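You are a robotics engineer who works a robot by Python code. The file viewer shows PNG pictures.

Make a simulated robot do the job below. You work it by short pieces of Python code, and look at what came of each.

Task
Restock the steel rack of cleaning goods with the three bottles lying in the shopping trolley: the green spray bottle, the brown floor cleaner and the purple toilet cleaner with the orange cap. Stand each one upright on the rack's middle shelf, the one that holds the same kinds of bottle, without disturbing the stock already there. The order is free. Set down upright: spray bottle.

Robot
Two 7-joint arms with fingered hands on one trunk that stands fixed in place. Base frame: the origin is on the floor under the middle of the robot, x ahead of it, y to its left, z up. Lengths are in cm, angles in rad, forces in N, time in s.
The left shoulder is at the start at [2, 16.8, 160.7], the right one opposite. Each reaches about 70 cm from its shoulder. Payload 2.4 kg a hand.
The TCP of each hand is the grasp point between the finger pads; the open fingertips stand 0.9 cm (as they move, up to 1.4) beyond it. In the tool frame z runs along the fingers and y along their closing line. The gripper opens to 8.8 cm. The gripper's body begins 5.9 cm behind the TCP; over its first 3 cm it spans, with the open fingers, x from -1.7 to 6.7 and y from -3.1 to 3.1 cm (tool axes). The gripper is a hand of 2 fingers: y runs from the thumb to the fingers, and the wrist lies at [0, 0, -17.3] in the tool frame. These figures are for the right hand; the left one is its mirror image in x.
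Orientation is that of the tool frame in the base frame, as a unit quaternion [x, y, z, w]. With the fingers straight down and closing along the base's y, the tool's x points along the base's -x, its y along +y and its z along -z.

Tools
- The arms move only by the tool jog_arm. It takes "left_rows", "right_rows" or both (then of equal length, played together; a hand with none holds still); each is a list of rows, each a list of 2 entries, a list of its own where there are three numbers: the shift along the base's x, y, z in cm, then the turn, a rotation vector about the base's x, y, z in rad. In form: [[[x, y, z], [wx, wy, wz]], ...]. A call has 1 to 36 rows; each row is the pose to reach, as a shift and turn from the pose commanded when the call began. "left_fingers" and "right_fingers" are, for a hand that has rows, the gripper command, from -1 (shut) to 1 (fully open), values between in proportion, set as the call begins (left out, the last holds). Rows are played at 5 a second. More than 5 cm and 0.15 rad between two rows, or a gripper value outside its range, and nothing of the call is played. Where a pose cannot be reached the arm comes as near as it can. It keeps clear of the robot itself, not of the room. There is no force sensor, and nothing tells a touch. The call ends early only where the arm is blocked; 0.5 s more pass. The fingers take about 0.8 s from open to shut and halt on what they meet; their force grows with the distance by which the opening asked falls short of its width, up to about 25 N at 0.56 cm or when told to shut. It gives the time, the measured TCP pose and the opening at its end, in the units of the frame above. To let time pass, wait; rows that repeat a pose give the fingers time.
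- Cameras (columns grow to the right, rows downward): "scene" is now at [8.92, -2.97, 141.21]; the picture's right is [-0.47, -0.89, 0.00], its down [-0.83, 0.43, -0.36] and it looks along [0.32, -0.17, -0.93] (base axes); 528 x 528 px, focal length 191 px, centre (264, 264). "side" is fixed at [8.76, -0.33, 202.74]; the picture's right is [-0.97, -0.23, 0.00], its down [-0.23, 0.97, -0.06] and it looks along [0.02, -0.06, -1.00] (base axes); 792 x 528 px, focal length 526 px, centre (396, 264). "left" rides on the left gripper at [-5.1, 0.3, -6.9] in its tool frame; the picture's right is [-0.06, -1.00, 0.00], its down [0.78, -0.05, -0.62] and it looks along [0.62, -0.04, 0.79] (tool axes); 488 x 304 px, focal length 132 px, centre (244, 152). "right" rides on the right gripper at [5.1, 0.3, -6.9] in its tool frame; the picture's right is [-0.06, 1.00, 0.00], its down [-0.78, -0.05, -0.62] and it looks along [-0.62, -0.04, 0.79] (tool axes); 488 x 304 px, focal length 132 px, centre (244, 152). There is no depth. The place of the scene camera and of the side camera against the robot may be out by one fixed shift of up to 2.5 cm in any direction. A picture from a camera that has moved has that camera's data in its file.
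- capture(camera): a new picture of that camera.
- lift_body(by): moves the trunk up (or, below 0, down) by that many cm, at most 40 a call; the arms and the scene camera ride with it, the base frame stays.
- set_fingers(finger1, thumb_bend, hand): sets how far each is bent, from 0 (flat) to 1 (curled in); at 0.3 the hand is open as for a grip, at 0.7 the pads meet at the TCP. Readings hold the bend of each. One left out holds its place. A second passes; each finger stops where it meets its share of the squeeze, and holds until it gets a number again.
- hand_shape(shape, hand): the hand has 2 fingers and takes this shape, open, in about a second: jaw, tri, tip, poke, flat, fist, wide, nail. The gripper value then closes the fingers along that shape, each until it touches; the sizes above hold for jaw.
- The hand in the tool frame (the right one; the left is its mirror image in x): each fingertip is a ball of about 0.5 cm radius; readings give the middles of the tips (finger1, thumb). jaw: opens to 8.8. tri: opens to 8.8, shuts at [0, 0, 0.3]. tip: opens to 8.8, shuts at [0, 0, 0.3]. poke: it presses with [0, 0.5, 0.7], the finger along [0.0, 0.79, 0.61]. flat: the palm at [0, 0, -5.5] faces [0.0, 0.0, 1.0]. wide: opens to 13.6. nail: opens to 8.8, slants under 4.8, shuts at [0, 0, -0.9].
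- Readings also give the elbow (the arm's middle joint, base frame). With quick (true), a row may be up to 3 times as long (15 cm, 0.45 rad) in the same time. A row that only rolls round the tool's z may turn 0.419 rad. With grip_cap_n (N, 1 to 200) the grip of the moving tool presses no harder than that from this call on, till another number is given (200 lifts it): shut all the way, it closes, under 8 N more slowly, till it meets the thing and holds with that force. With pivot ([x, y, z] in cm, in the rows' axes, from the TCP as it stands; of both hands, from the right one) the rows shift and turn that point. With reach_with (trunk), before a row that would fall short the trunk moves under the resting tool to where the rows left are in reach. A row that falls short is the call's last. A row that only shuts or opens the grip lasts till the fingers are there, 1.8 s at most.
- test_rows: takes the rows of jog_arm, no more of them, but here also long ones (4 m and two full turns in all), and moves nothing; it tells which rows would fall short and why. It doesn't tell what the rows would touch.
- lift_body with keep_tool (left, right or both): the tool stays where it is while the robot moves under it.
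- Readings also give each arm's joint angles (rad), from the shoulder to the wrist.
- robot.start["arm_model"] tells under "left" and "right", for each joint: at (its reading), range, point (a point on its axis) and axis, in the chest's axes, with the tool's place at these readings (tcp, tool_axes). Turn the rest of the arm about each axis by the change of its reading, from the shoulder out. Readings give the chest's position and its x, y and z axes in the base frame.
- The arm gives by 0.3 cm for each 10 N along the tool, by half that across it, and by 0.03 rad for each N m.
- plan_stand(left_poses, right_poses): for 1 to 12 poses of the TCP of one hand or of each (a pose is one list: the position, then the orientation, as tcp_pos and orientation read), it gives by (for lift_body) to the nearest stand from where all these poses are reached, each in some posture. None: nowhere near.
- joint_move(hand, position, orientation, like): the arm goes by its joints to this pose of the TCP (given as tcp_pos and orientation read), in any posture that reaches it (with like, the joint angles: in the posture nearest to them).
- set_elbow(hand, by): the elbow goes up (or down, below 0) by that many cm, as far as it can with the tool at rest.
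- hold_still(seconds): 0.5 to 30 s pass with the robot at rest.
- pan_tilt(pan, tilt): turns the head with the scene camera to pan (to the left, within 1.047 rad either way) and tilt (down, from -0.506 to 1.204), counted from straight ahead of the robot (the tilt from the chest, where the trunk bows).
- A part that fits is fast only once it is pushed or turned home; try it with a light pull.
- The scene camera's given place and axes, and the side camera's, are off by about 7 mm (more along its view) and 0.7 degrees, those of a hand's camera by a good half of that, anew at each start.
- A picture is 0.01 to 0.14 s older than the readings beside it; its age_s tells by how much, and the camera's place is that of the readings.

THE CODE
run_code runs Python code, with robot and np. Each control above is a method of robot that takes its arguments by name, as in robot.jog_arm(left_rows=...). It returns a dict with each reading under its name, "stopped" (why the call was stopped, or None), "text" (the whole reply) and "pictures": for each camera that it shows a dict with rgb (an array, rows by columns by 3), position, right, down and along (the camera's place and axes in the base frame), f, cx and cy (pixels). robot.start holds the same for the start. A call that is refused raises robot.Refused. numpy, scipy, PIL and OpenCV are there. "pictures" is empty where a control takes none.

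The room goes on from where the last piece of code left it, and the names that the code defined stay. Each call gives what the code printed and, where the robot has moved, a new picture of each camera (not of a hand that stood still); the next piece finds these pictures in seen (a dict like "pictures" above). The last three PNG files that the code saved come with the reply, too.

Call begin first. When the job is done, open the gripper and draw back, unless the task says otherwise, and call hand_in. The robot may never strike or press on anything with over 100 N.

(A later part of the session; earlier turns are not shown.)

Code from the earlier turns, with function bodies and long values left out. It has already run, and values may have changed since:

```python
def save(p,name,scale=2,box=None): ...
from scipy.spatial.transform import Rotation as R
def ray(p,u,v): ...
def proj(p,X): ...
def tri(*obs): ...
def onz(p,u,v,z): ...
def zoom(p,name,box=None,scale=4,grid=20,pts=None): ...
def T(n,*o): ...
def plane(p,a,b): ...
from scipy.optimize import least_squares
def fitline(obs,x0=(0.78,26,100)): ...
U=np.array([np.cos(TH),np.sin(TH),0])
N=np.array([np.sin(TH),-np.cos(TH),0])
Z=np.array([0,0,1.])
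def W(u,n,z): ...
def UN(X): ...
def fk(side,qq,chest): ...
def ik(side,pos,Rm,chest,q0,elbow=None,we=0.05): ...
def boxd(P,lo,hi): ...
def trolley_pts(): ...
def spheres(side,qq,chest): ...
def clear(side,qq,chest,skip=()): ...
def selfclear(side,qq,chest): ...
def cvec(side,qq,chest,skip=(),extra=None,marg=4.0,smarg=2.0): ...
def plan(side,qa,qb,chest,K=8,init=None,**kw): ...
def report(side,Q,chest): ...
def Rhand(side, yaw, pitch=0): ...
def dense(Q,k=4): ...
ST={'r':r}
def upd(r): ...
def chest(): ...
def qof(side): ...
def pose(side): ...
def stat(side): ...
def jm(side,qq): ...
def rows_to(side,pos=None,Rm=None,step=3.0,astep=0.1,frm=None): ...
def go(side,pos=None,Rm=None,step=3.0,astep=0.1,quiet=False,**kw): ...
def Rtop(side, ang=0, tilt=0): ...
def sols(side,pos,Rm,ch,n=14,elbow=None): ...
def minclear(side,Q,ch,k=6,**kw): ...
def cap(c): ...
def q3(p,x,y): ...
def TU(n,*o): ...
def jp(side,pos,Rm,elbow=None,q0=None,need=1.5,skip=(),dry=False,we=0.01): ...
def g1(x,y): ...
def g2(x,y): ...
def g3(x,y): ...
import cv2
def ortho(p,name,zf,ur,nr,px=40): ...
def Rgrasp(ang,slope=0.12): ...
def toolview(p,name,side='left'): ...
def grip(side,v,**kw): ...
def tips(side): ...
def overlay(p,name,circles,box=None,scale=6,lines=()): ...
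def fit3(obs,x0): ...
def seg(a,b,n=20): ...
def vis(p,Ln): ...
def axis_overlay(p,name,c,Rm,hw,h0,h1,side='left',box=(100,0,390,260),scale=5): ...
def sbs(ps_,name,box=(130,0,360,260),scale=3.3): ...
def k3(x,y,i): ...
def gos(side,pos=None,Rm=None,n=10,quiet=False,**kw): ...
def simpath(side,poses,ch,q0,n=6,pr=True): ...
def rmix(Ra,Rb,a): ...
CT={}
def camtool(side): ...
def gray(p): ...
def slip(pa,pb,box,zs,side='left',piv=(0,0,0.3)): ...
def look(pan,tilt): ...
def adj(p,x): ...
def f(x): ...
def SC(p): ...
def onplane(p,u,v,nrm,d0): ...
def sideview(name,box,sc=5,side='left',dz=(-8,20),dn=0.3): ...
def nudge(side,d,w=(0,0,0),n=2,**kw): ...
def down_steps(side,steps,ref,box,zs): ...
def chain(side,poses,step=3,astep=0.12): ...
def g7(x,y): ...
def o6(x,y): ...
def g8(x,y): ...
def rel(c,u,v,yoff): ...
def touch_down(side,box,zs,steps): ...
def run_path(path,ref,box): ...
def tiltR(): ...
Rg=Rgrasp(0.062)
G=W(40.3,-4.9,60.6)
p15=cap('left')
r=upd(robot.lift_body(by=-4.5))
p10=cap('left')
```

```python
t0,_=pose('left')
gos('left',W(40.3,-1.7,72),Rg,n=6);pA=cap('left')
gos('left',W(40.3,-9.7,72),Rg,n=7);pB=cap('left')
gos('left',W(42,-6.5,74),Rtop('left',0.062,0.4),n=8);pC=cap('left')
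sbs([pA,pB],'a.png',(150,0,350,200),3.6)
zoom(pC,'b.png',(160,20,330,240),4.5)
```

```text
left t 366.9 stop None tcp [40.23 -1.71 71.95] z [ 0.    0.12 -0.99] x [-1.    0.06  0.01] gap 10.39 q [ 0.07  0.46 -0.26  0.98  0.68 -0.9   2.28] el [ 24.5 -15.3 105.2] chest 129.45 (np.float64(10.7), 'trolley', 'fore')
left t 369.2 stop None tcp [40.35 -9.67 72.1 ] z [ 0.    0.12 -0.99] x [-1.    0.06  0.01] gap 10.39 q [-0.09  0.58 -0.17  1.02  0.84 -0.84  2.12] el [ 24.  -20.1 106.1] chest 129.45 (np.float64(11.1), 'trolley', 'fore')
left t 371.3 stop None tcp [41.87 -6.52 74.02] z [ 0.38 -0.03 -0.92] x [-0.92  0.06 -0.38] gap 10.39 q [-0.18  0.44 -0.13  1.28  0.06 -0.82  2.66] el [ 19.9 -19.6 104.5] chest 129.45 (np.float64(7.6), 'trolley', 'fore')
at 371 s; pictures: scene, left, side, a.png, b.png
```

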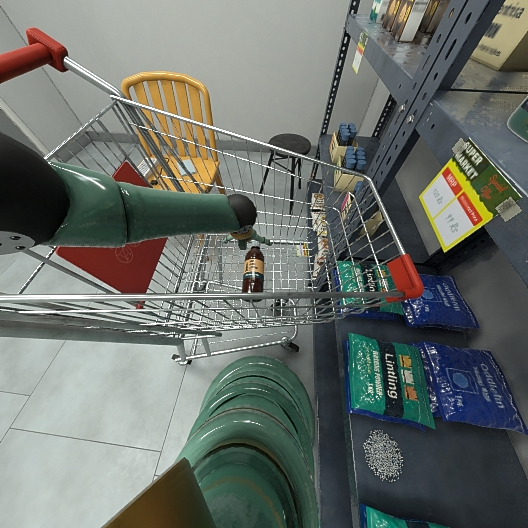

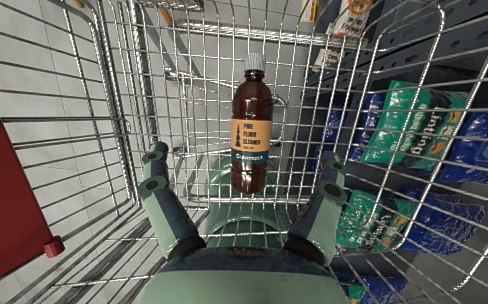

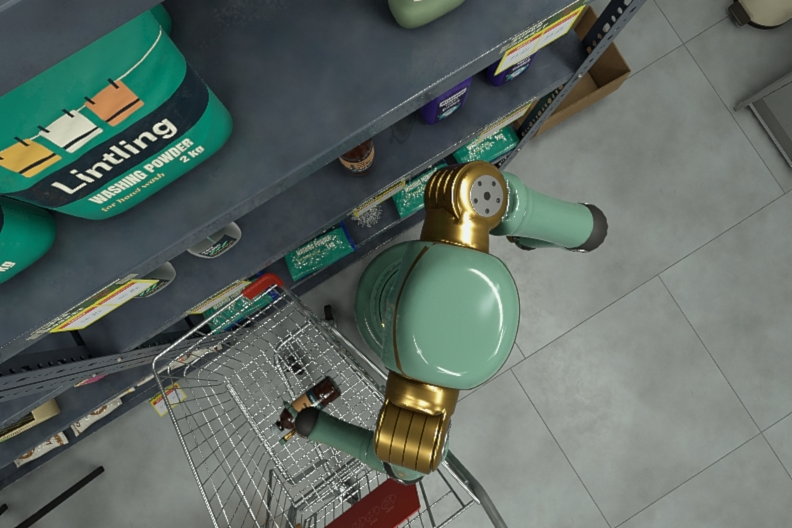

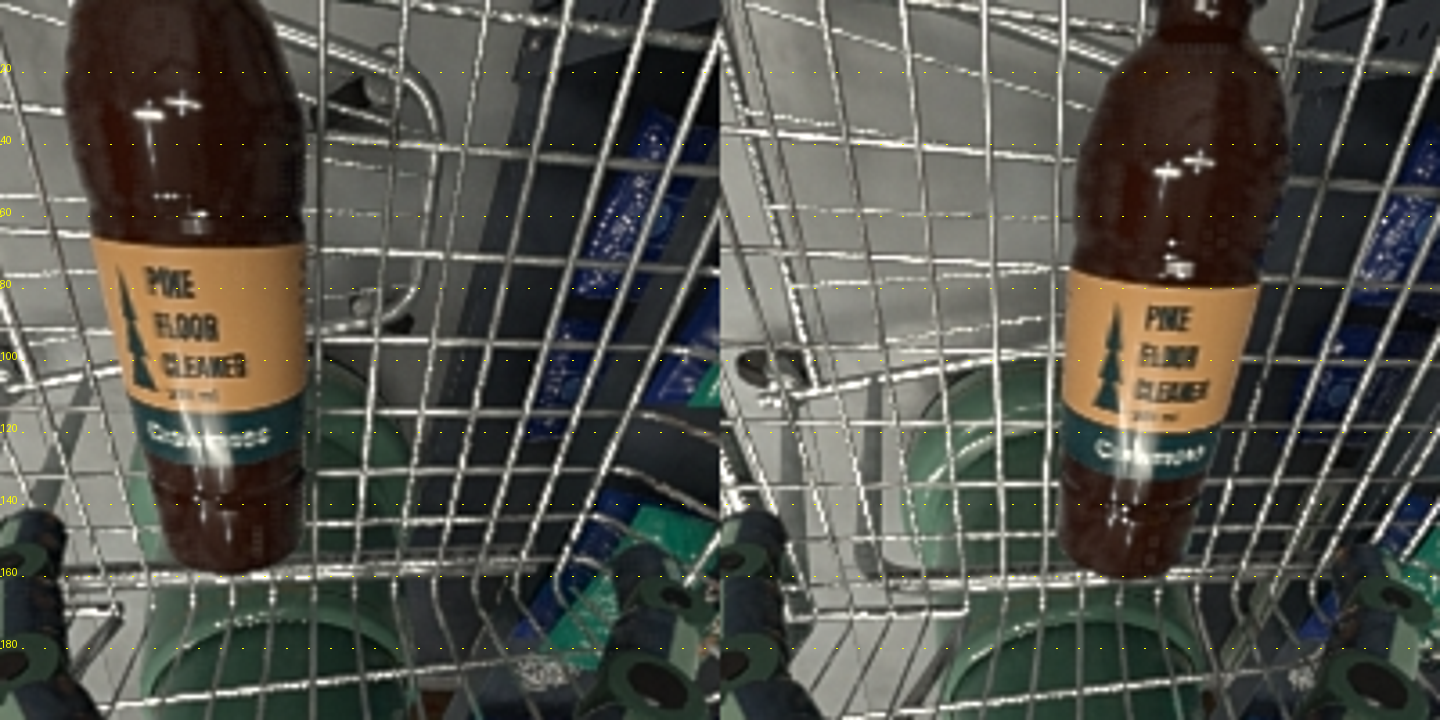

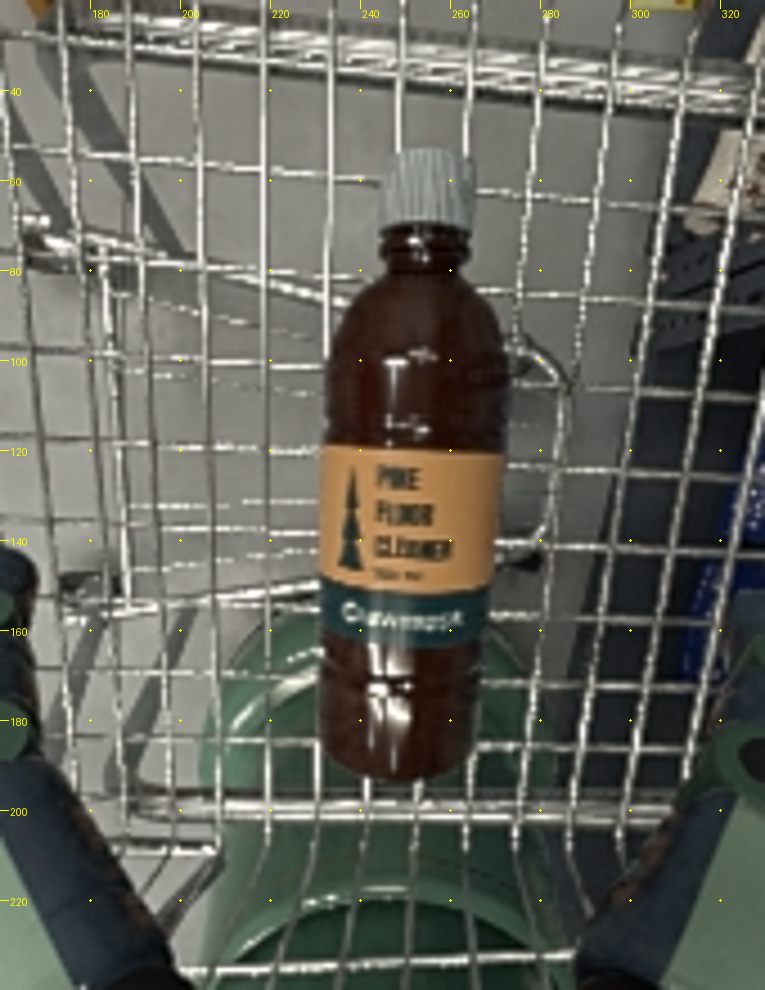

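```python
obs=[(pA,[(175.3,66.1),(186.4,111.7),(234.7,68.1),(234.7,112.5)]),(pB,[(247.2,75),(245.3,112.5),(299.4,80),(290.8,116.7)]),(pC,[(231.3,119.1),(231.3,148.2),(271.8,121.3),(269.1,150.7)]),(p10,[(222.4,72.9),(225.1,115.6),(279.8,76.7),(273.3,117.8)]),(p15,[(222.7,66.9),(224.4,102.7),(268.7,69.8),(264.4,104.4)])]
def rayd(p,u,v):
    d=np.array(p['along'])+np.array(p['right'])*(u-p['cx'])/p['f']+np.array(p['down'])*(v-p['cy'])/p['f'];return d/np.linalg.norm(d)
def cyl(x):
    c=W(40,x[0],x[1]);a=U*np.cos(x[2])-N*np.sin(x[2])+Z*x[3];return c,a/np.linalg.norm(a)
def f(x):
    c,a=cyl(x);res=[]
    for p,uv in obs:
        for u,v in uv:
            d=rayd(p,u,v);m=np.cross(d,a);m/=np.linalg.norm(m)
            res.append(abs((p['position']-c)@m)-x[4])
    return np.array(res+[x[3]*1.0])
r_=least_squares(f,[-4.9,60.5,0.06,0,3.2]);print(r_.x,np.abs(r_.fun).round(2))
c,a=cyl(r_.x)
def prof(p,u,v):
    d=rayd(p,u,v);A=np.array([a,-d]).T;s=np.linalg.lstsq(A,p['position']-c,rcond=None)[0];X=p['position']+d*s[1];return s[0],np.linalg.norm(X-c-a*s[0])
for X,Y in [(321,740),(335,762),(321,680),(321,577),(321,446),(325,380),(335,330),(355,290),(385,268),(384,240),(381,215),(385,155),(470,155),(472,220),(462,268),(490,300),(507,350),(508,410),(477,690),(470,750)]:
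    print((X,Y),np.round(prof(pC,160+X/4.5,20+Y/4.5),2))
# label text triangulation (top of tree)
TU('treetip',(pA,150+119/3.6,263/3.6),(pB,150+(1118-720)/3.6,303/3.6),(pC,160+353/4.5,20+465/4.5),(p10,170+(963-675)/4.5,368/4.5))
TU('F',(pA,150+156/3.6,315/3.6),(pB,150+(1143-720)/3.6,345/3.6),(pC,160+377/4.5,20+503/4.5),(p10,170+(1001-675)/4.5,428/4.5))
# base end: top rim at centre
for p,u,v in [(pC,160+395/4.5,20+781/4.5),(p10,170+(1020-675)/4.5,742/4.5),(pA,150+230/3.6,572/3.6)]:
    print(UN(onz(p,u,v,r_.x[1]+2.9)))
```

```text
[-4.71 61.02  0.09 -0.03  3.17] [0.03 0.07 0.02 0.04 0.01 0.06 0.03 0.05 0.06 0.02 0.05 0.11 0.01 0.02 0.06 0.11 0.04 0.   0.01 0.01 0.03]
(321, 740) [-7.9   3.12]
(335, 762) [-8.91  2.56]
(321, 680) [-5.39  3.15]
(321, 577) [-1.37  3.18]
(321, 446) [3.27 3.22]
(325, 380) [5.44 3.1 ]
(335, 330) [7.03 2.79]
(355, 290) [8.29 2.15]
(385, 268) [9.   1.18]
(384, 240) [9.83 1.25]
(381, 215) [10.54  1.37]
(385, 155) [12.23  1.3 ]
(470, 155) [12.25  1.37]
(472, 220) [10.43  1.56]
(462, 268) [9.04 1.33]
(490, 300) [8.07 2.3 ]
(507, 350) [6.53 2.97]
(508, 410) [4.64 3.16]
(477, 690) [-5.5   2.84]
(470, 750) [-8.03  2.75]
treetip [42.59 -6.99 63.23] [0.03 0.04 0.03 0.01]
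F [41.54 -6.08 63.73] [0.05 0.02 0.06 0.  ]
[31.93 -4.32 63.92]
[31.83 -4.34 63.92]
[32.04 -4.15 63.92]
at 371 s; pictures: none, as the robot has not moved
```

```python
Rg=Rgrasp(0.085);Cb=W(40.1,-4.72,60.9)
gos('left',Cb-Rg[:,2]*10.5,Rg,n=8)
jp('left',Cb-Rg[:,2]*9.5,Rg,elbow=(32,-18,107),need=0.3)
r=upd(robot.lift_body(by=-4.2));stat('left');stat('right');print(r['stopped'])
p=cap('left');axis_overlay(p,'a.png',Cb,Rg,3.17,-8.4,12.2)
print([UN(x) for x in tips('left')],ST['r']['left_fingertips'])
```

```text
left t 373.5 stop None tcp [40.12 -5.81 71.17] z [-0.    0.11 -0.99] x [-1.    0.09  0.01] gap 10.39 q [ 0.    0.48 -0.17  0.95  0.73 -0.87  2.19] el [ 23.9 -17.1 105.2] chest 129.45 (np.float64(10.3), 'trolley', 'fore')
 plan [ 0.21  0.69 -0.94  0.83  1.22 -0.57  2.36] err 0.0 (np.float64(10.3), 'trolley', 'fore') 8.6
left t 375.0 stop None tcp [40.18 -5.85 70.34] z [-0.    0.12 -0.99] x [-1.    0.08  0.01] gap 10.39 q [ 0.21  0.71 -0.92  0.87  1.18 -0.58  2.39] el [ 28.9 -17.4 108.2] chest 129.47 (np.float64(12.0), 'trolley', 'hand')
left t 376.1 stop None tcp [40.04 -5.9  66.12] z [-0.    0.12 -0.99] x [-1.    0.08  0.01] gap 10.39 q [ 0.04  0.52 -0.29  0.89  0.82 -0.8   2.18] el [ 25.1 -16.9 101.3] chest 125.2 (np.float64(8.1), 'trolley', 'fore')
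right t 376.1 stop None tcp [-23.85  13.03  70.39] z [ 0.12  0.57 -0.81] x [0.16 0.8  0.58] gap 10.38 q [-1.02  0.1  -0.01  1.28  0.9   0.43  1.32] el [-27.4   0.5 109.2] chest 125.2 (np.float64(8.2), 'upper', 'upper')
None
[array([ 39.6 , -11.65,  65.6 ]), array([40.47, -0.17, 67.08])] [[-0.02, 5.79, -0.18], [0.03, -5.82, -0.26]]
at 376 s; pictures: scene, right, left, side, a.png
```

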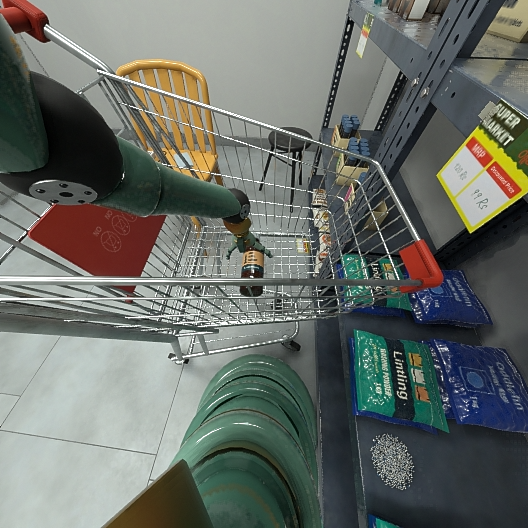

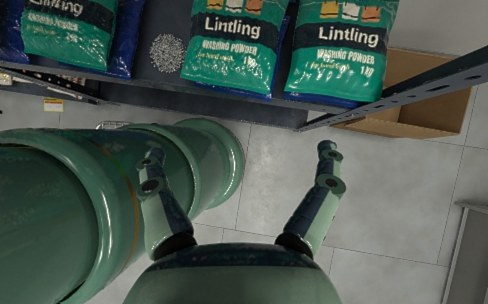

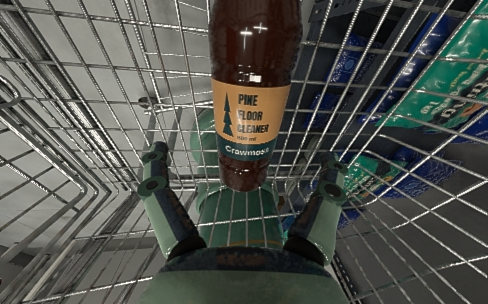

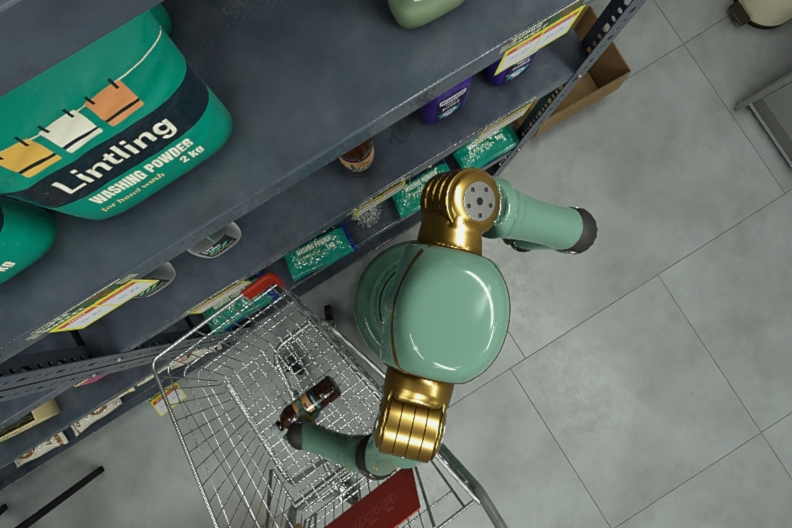

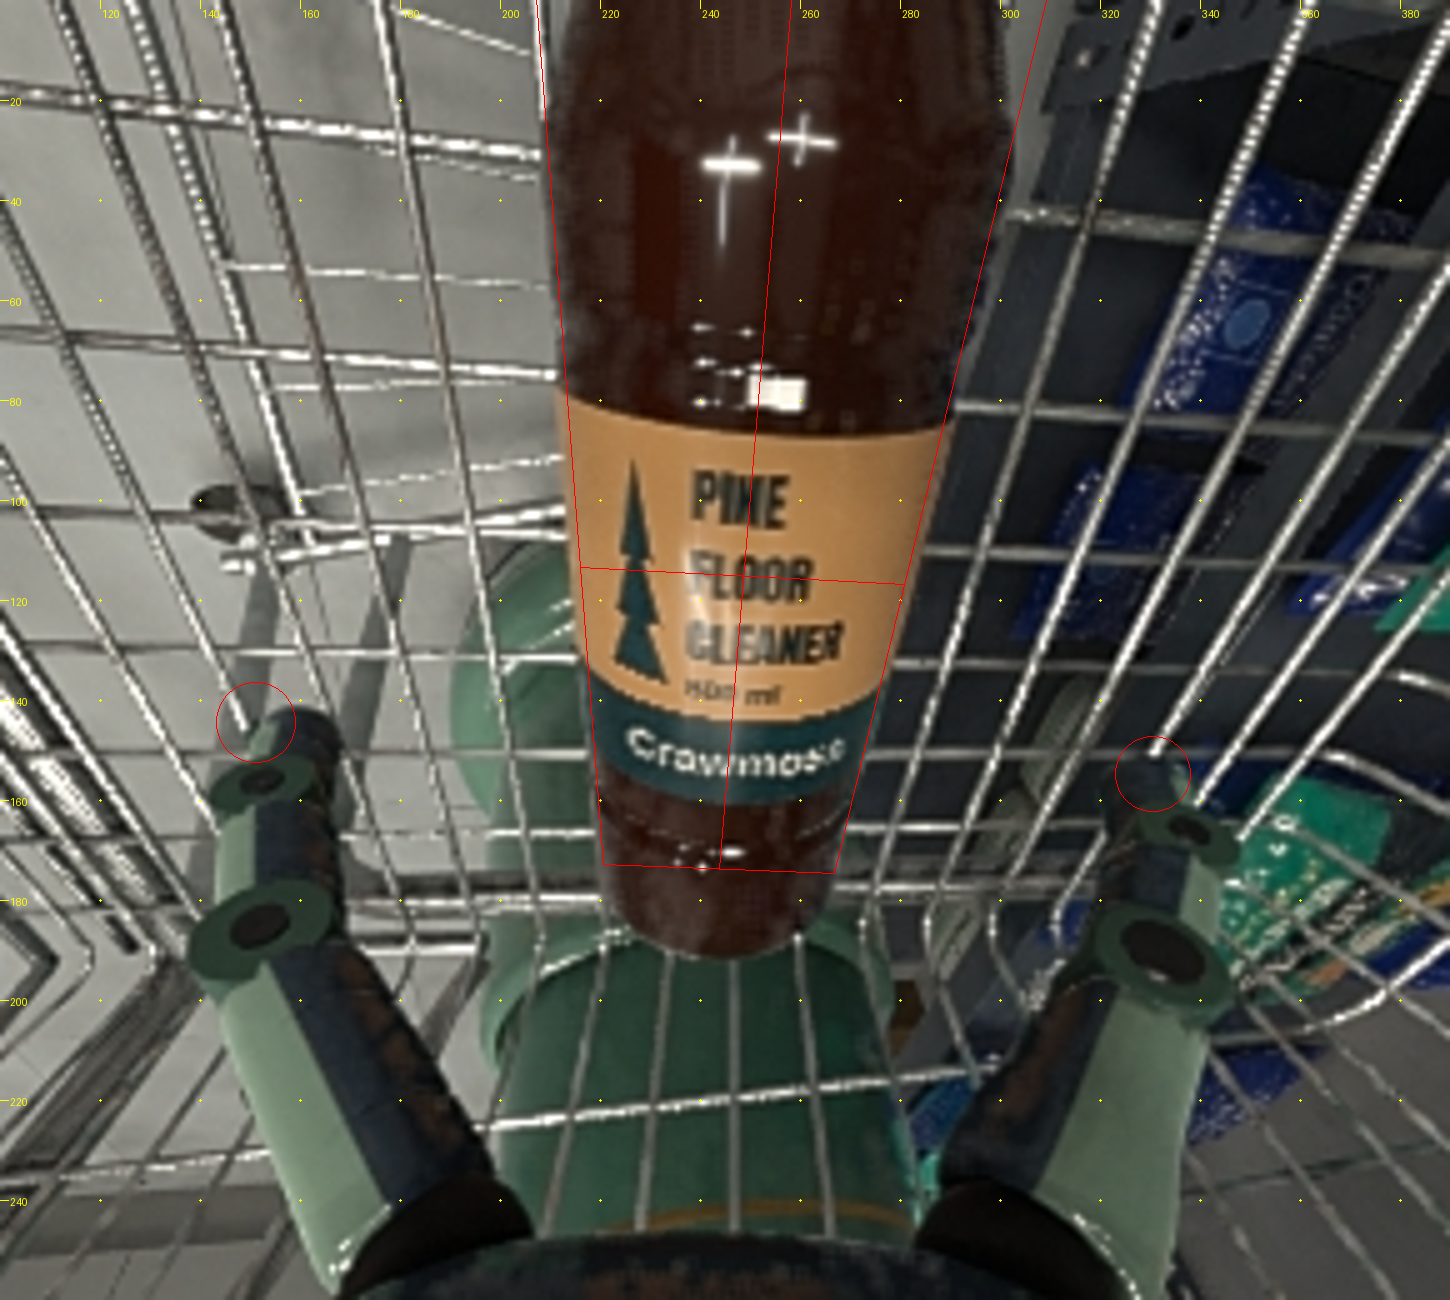

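```python
jp('left',Cb-Rg[:,2]*4.5,Rg,elbow=(33,-18,103),need=0.3)
r=upd(robot.lift_body(by=-2.5));stat('left');print(r['stopped'])
Gb=Cb+Rg[:,2]*0.7
print(robot.test_rows(left_rows=rows_to('left',Gb,Rg,3.0,0.1))['text'])
gos('left',Gb,Rg,n=6)
p=cap('left');axis_overlay(p,'a.png',Cb,Rg,3.17,-8.4,12.2,scale=4)
```

```text
plan [ 0.27  0.66 -1.07  0.75  1.32 -0.52  2.34] err 0.0 (np.float64(8.1), 'trolley', 'fore') 9.0
left t 377.5 stop None tcp [39.99 -5.15 65.37] z [-0.    0.12 -0.99] x [-1.    0.09  0.01] gap 10.39 q [ 0.26  0.68 -1.    0.81  1.25 -0.54  2.37] el [ 29.2 -15.9 103.4] chest 125.21 (np.float64(10.5), 'trolley', 'hand')
left t 378.5 stop None tcp [39.99 -5.23 62.83] z [-0.    0.12 -0.99] x [-1.    0.08  0.02] gap 10.39 q [ 0.09  0.5  -0.31  0.82  0.83 -0.77  2.16] el [ 25.3 -15.7  98.8] chest 122.61 (np.float64(6.6), 'trolley', 'upper')
None
every row is in reach
left fingertips at the last pose, as now bent (base frame): [[20.7, 35.4, 59.8], [29.5, 28.0, 61.1]]
left t 380.5 stop None tcp [40.   -4.74 60.36] z [ 0.    0.12 -0.99] x [-1.    0.08  0.01] gap 10.39 q [ 0.29  0.38 -0.3   0.37  0.93 -0.62  1.88] el [ 27.  -10.1  98.5] chest 122.62 (np.float64(7.4), 'trolley', 'fore')
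at 381 s; pictures: scene, right, left, side, a.png
```

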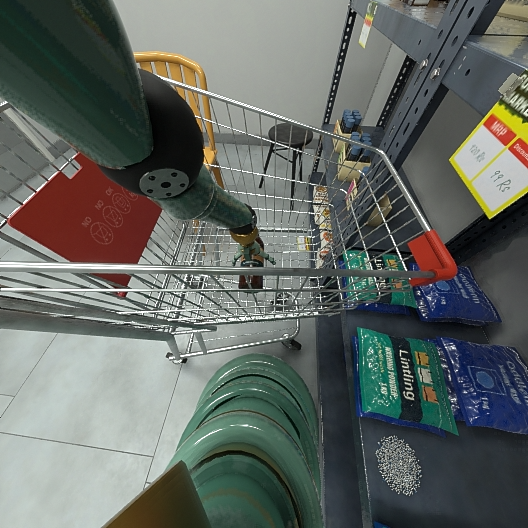

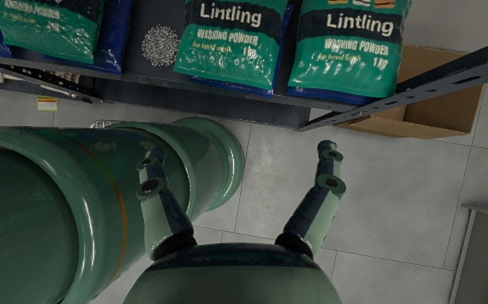

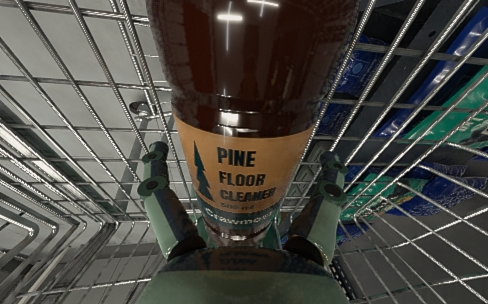

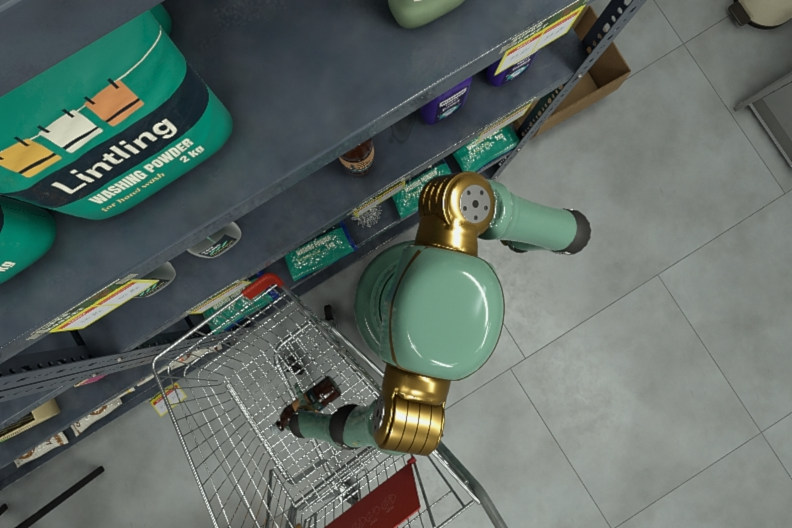

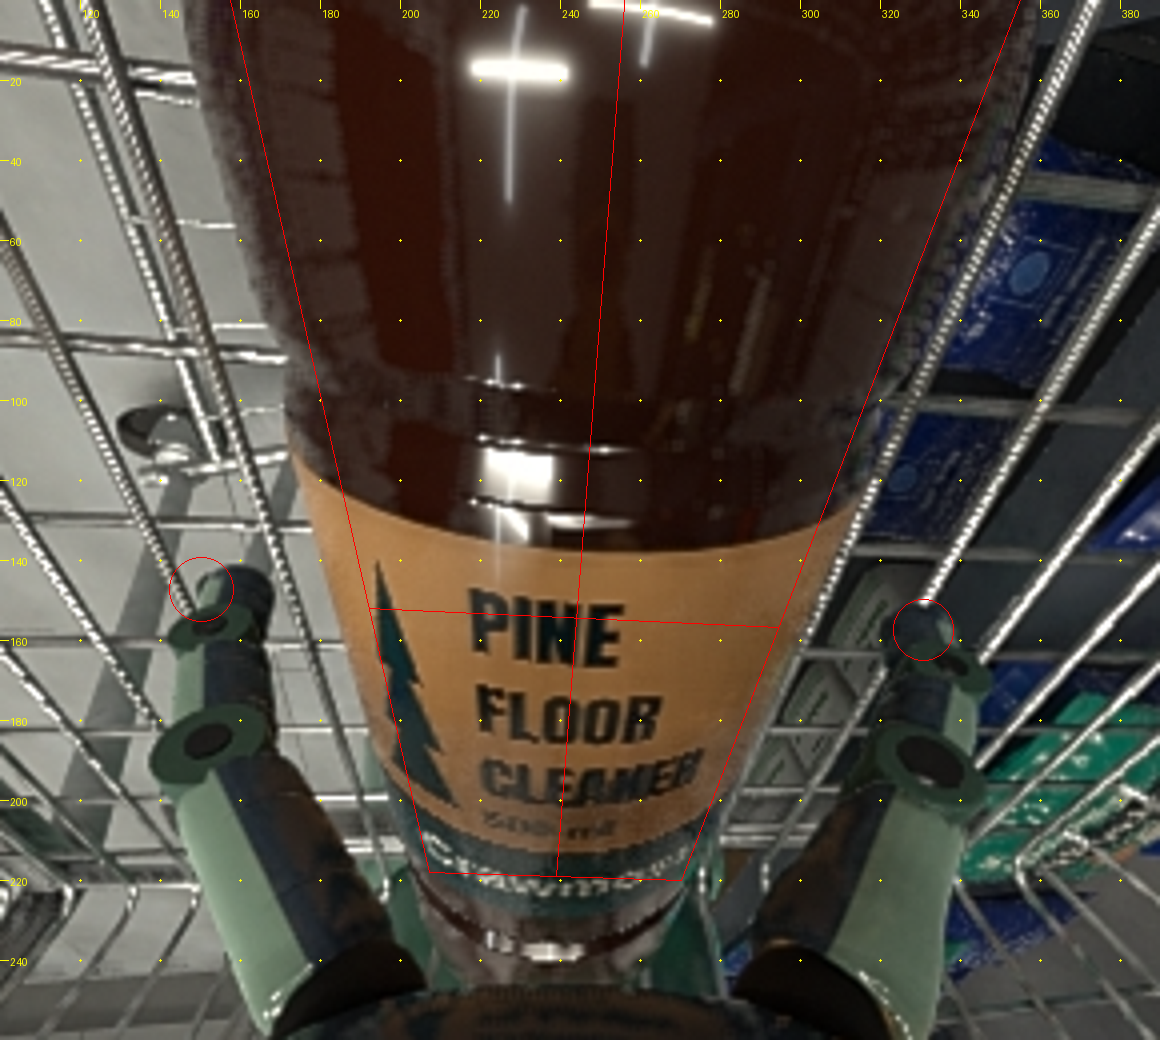

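```python
p_pre=cap('left')
grip('left',0.1)
grip('left',-1)
upd(robot.hold_still(seconds=1.0));stat('left');print(ST['r']['left_fingertips'],ST['r']['left_bend'])
p_g=cap('left');sbs([p_pre,p_g],'a.png',(130,40,360,260),3.2)
```

```text
gap 6.95 [[-0.01, 4.49, 0.27], [0.0, -4.47, 0.21]] [0.34, 0.39] None
gap 5.22 [[0.05, 3.44, 0.37], [-0.04, -2.9, 0.27]] [0.44, 0.5] None
left t 385.2 stop None tcp [40.16 -4.7  60.16] z [ 0.    0.12 -0.99] x [-1.    0.08  0.01] gap 5.22 q [ 0.29  0.38 -0.3   0.37  0.93 -0.61  1.88] el [26.6 -9.8 98.3] chest 122.64 (np.float64(7.4), 'trolley', 'fore')
[[0.05, 3.44, 0.37], [-0.04, -2.9, 0.27]] [0.44, 0.5]
at 385 s; pictures: scene, left, side, a.png
```

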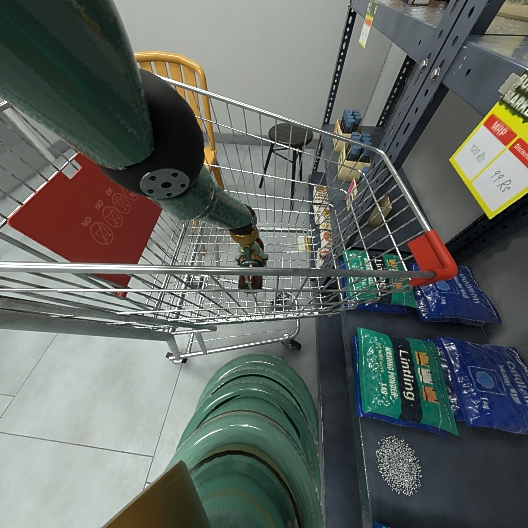

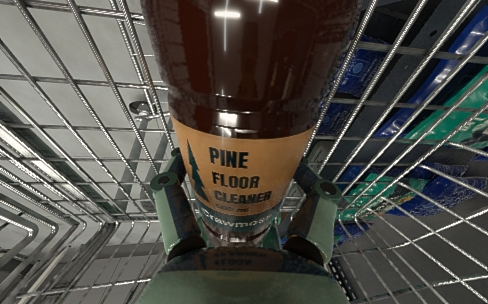

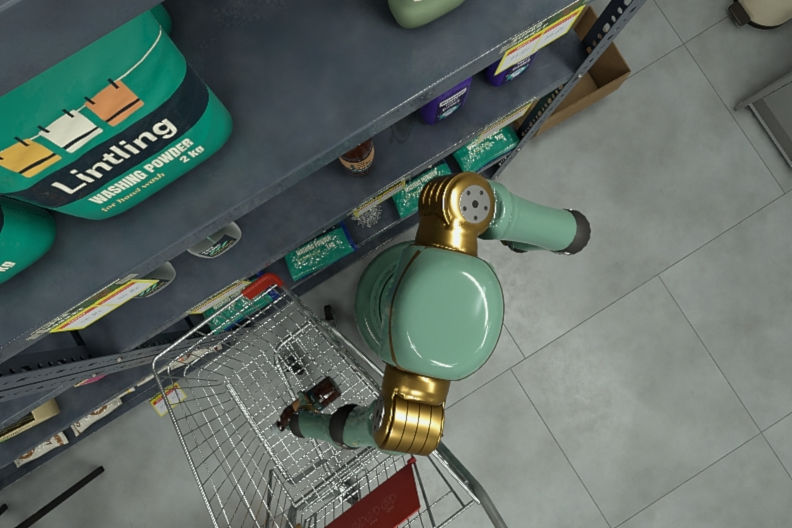

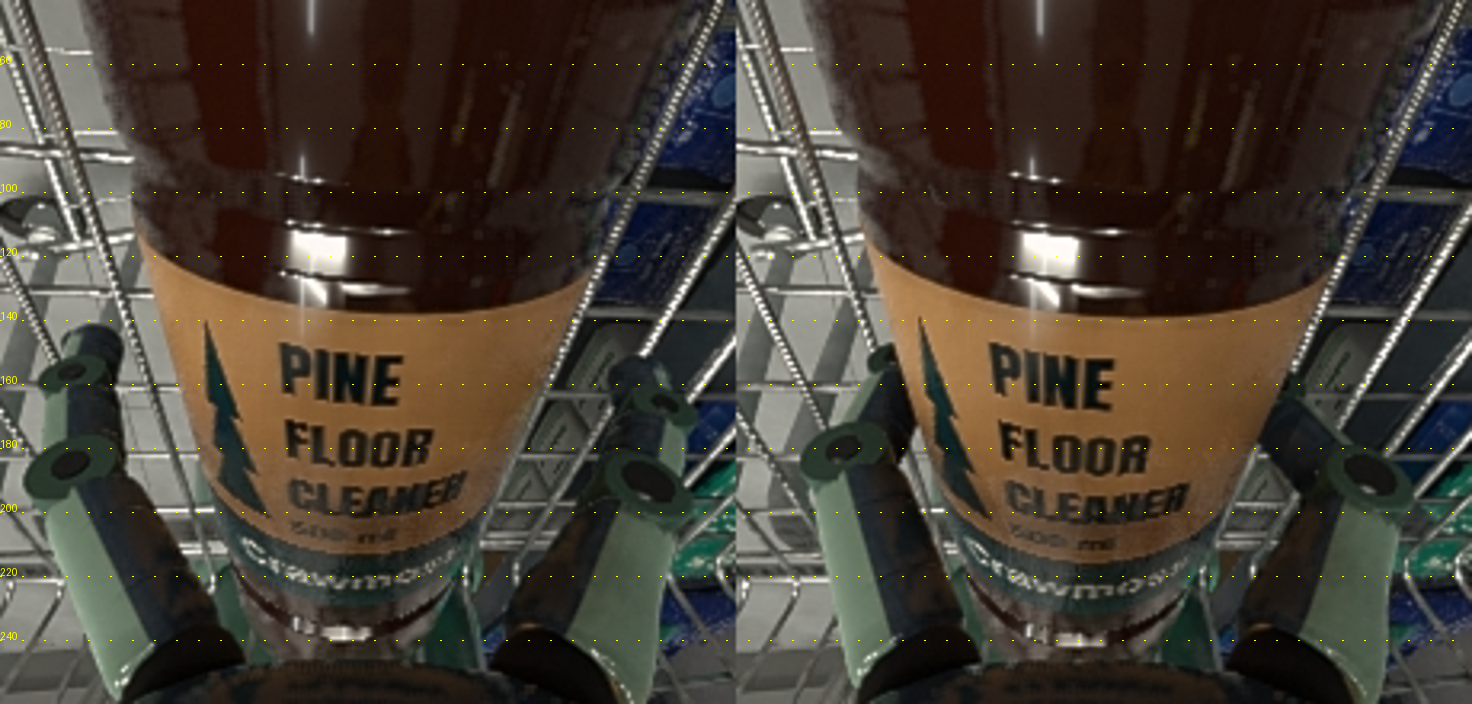

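```python
def cylhit(c,u,v,c0,r):
    d=rayd(c,u,v);o=np.array(c['position'])-c0
    A=d[1]**2+d[2]**2;B=o[1]*d[1]+o[2]*d[2];C=o[1]**2+o[2]**2-r*r
    D=B*B-A*C
    if D<0: return None
    return np.array(c['position'])+d*(-B-np.sqrt(D))/A
def slipc(pa,pb,box=(188,138,285,228),c0=(0,0.27,-1.3),r=3.17,side='left'):
    c0=np.array(c0,float);ga,gb=gray(pa),gray(pb);m=np.zeros_like(ga);m[box[1]:box[3],box[0]:box[2]]=255
    a=cv2.goodFeaturesToTrack(ga,80,0.08,3,mask=m)
    b,st,er=cv2.calcOpticalFlowPyrLK(ga,gb,a,None,winSize=(13,13),maxLevel=2)
    a=a[st[:,0]==1,0]+0.5;b=b[st[:,0]==1,0]+0.5;c=CT[side]
    X=[cylhit(c,u,v,c0,r) for u,v in a];k=[i for i,x in enumerate(X) if x is not None];X=np.array([X[i] for i in k]);b=b[k]
    def f(x):
        Y=(X-c0)@R.from_rotvec(x[:3]).as_matrix().T+c0+x[3:]
        return np.concatenate([(np.array([proj(c,y) for y in Y])-b).ravel(),x[3:]*2])
    rr=least_squares(f,np.zeros(6),loss='soft_l1',f_scale=0.5)
    print('rot deg',np.degrees(rr.x[:3]).round(2),'shift',rr.x[3:].round(2),'n',len(X),'res',np.median(np.abs(rr.fun)).round(2));return rr.x
slipc(p_pre,p_g)
t,_=pose('left')
gos('left',t-Rg[:,2]*2.2,None,n=6)
p1=cap('left');slipc(p_g,p1)
upd(robot.hold_still(seconds=1.5));p2=cap('left');slipc(p_g,p2);stat('left');print(ST['r']['left_fingertips'])
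sbs([p_g,p2],'a.png',(130,40,360,260),3.2)
```

```text
rot deg [ 3.47 -1.69 -0.2 ] shift [-0.2  -0.03 -0.08] n 80 res 0.66
left t 386.8 stop None tcp [40.25 -4.94 62.36] z [ 0.    0.12 -0.99] x [-1.    0.08  0.01] gap 5.22 q [ 0.11  0.48 -0.32  0.78  0.82 -0.75  2.15] el [ 25.5 -15.1  98.5] chest 122.64 (np.float64(6.7), 'trolley', 'upper')
rot deg [-2.53  4.44  0.67] shift [-0.04  0.14 -0.05] n 80 res 0.69
rot deg [-3.08  4.24  0.51] shift [-0.05  0.16 -0.03] n 80 res 0.71
left t 388.3 stop None tcp [40.25 -4.95 62.35] z [ 0.    0.12 -0.99] x [-1.    0.08  0.01] gap 5.22 q [ 0.11  0.48 -0.32  0.77  0.82 -0.75  2.15] el [ 25.5 -15.1  98.5] chest 122.64 (np.float64(6.7), 'trolley', 'upper')
[[0.06, 3.37, 0.41], [-0.04, -2.9, 0.27]]
at 388 s; pictures: scene, left, side, a.png
```

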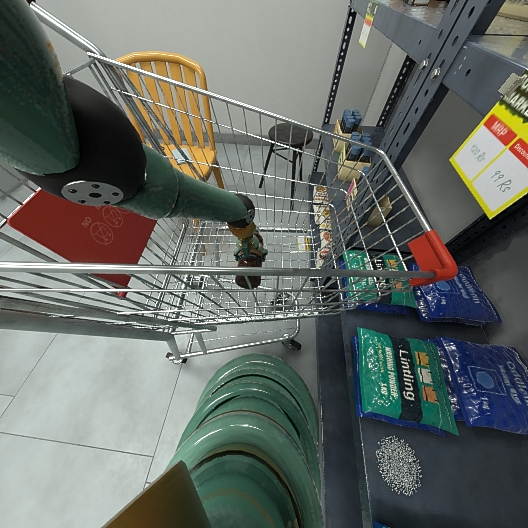

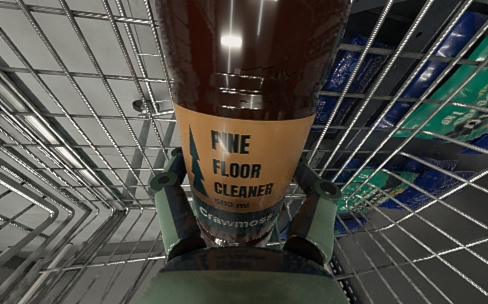

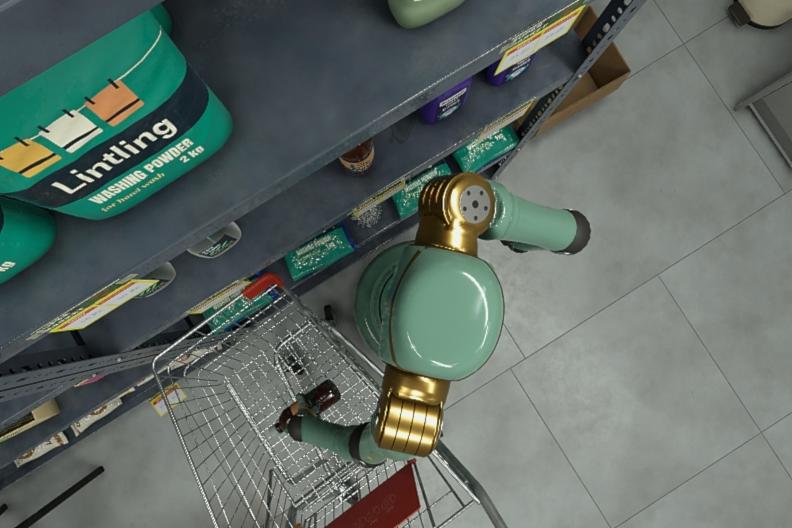

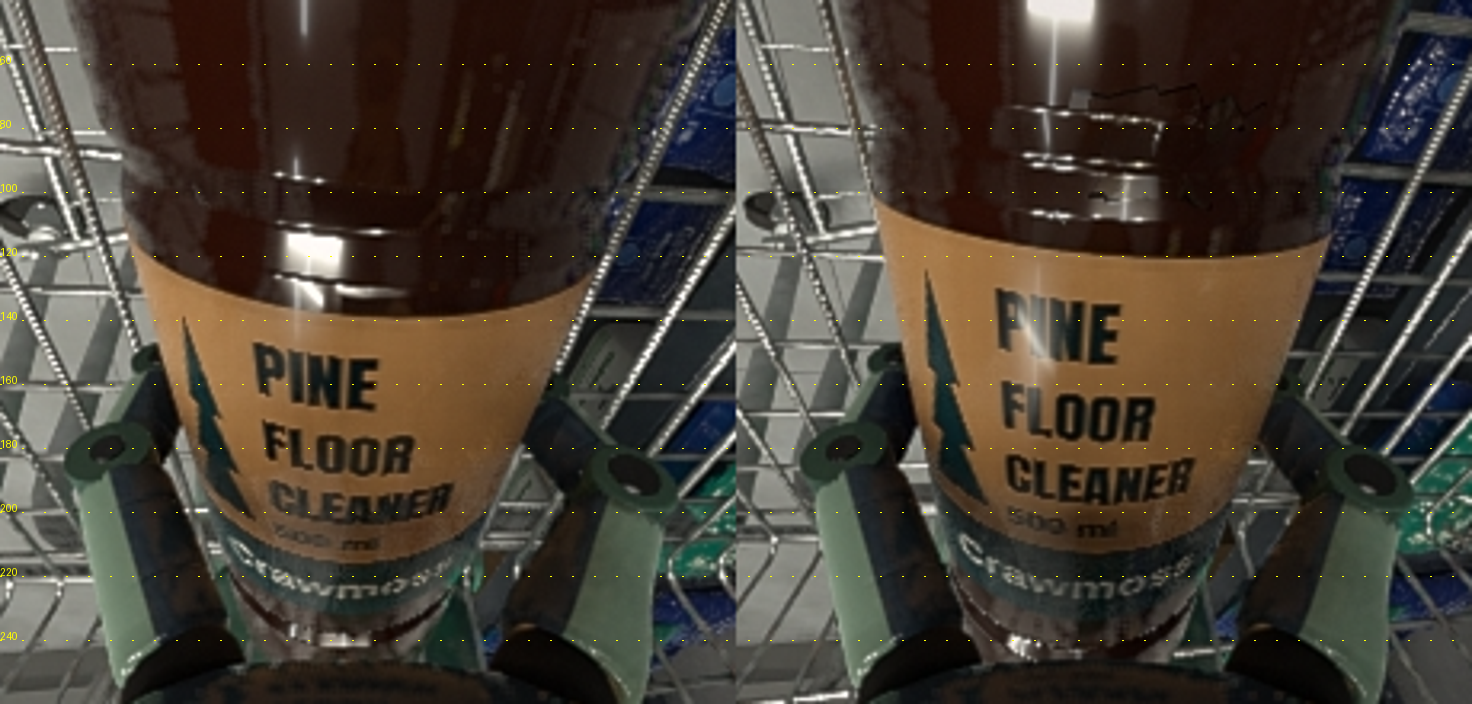

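```python
def slipm(A,B,c0=(0,0.27,-1.3),r=3.17):
    c0=np.array(c0,float);c=CT['left'];X=np.array([cylhit(c,u,v,c0,r) for u,v in A]);B=np.array(B)
    def f(x):
        Y=(X-c0)@R.from_rotvec(x[:3]).as_matrix().T+c0+x[3:]
        return np.concatenate([(np.array([proj(c,y) for y in Y])-B).ravel(),x[3:]*1])
    rr=least_squares(f,np.zeros(6));print('rot',np.degrees(rr.x[:3]).round(1),'shift',rr.x[3:].round(2),np.abs(rr.fun).max().round(2));return rr.x
cv=lambda L:[(130+x/3.2,40+y/3.2) for x,y in L]
slipm(cv([(183,317),(254,343),(375,409),(451,514),(263,422),(412,440)]),cv([(190,268),(262,290),(380,364),(457,496),(266,382),(417,402)]))
gos('left',t,None,n=8)
p3=cap('left');sbs([p_g,p3],'a.png',(130,40,360,260),3.2)
```

```text
rot [-0.7  5.6  0.2] shift [ 0.    0.02 -0.09] 0.37
left t 390.2 stop None tcp [40.02 -4.72 60.34] z [ 0.    0.12 -0.99] x [-1.    0.08  0.01] gap 5.22 q [ 0.27  0.38 -0.3   0.41  0.91 -0.63  1.91] el [ 26.4 -10.5  98.1] chest 122.64 (np.float64(7.2), 'trolley', 'fore')
at 390 s; pictures: scene, left, side, a.png
```

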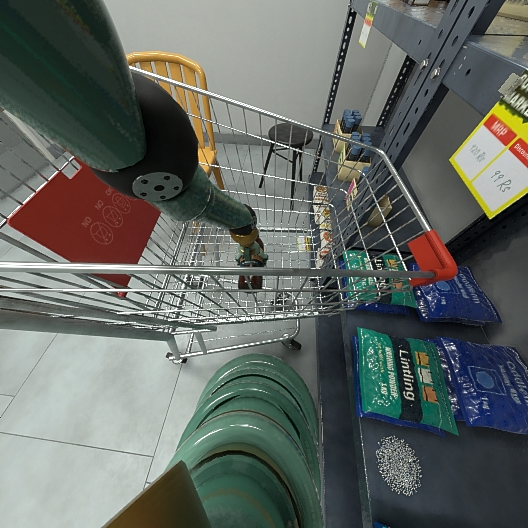

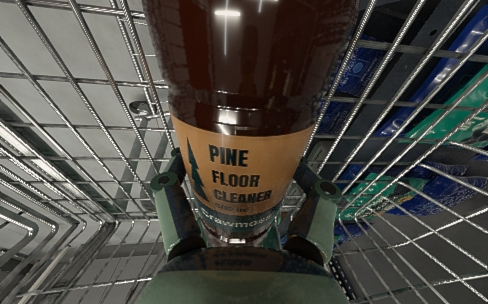

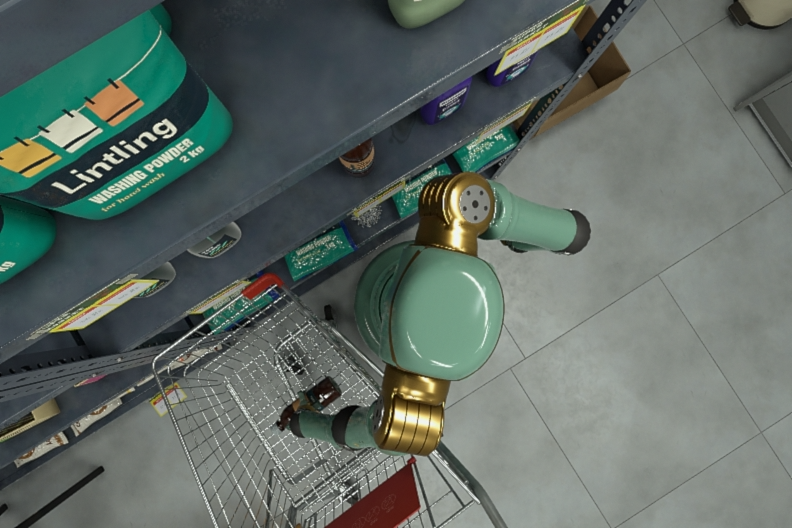

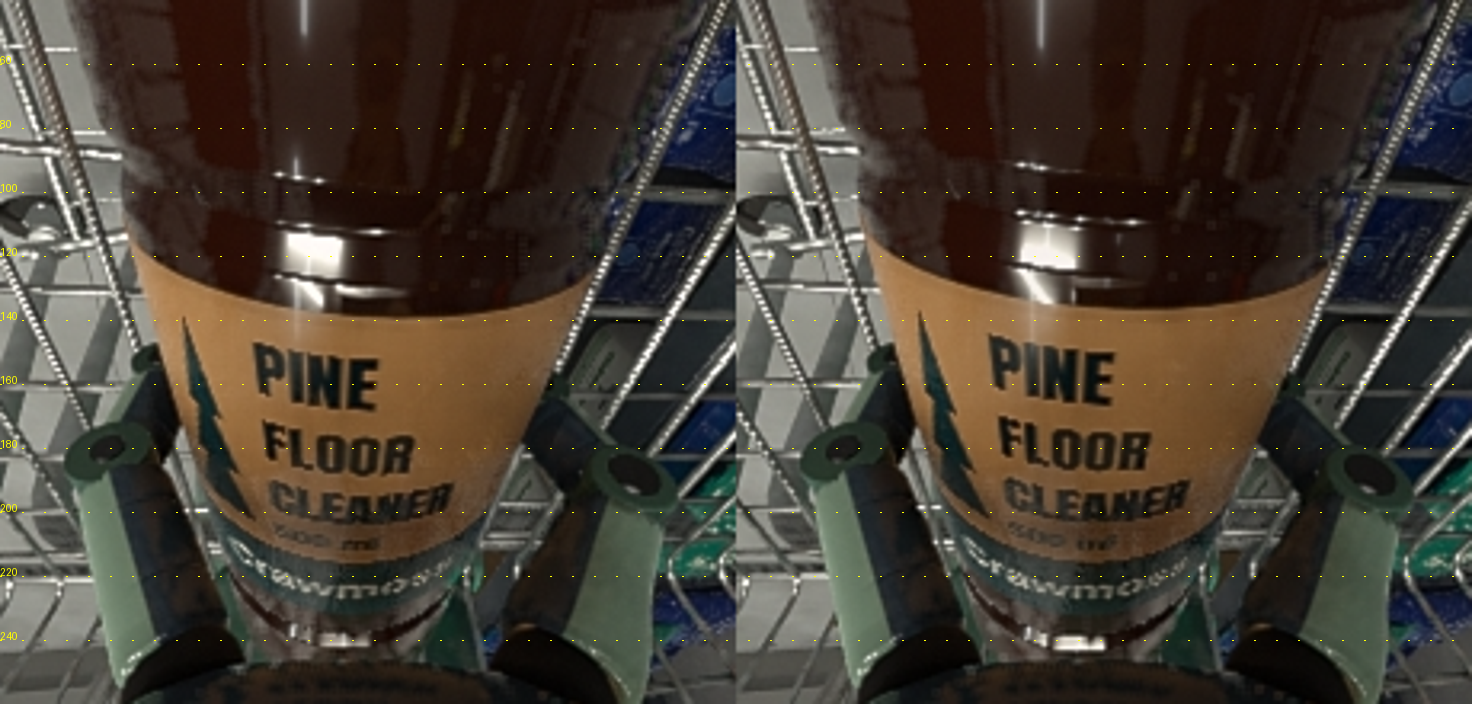

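```python
zoom(p3,'a.png',(140,80,350,260),6.5,grid=10)
print(CT['left'])
```

```text
{'position': array([-5.31,  0.28, -6.85]), 'right': array([-0.06, -1.  , -0.  ]), 'down': array([ 0.78, -0.05, -0.62]), 'along': array([ 0.62, -0.04,  0.78]), 'f': 132.5, 'cx': 244.0, 'cy': 152.0}
at 390 s; pictures: a.png
```

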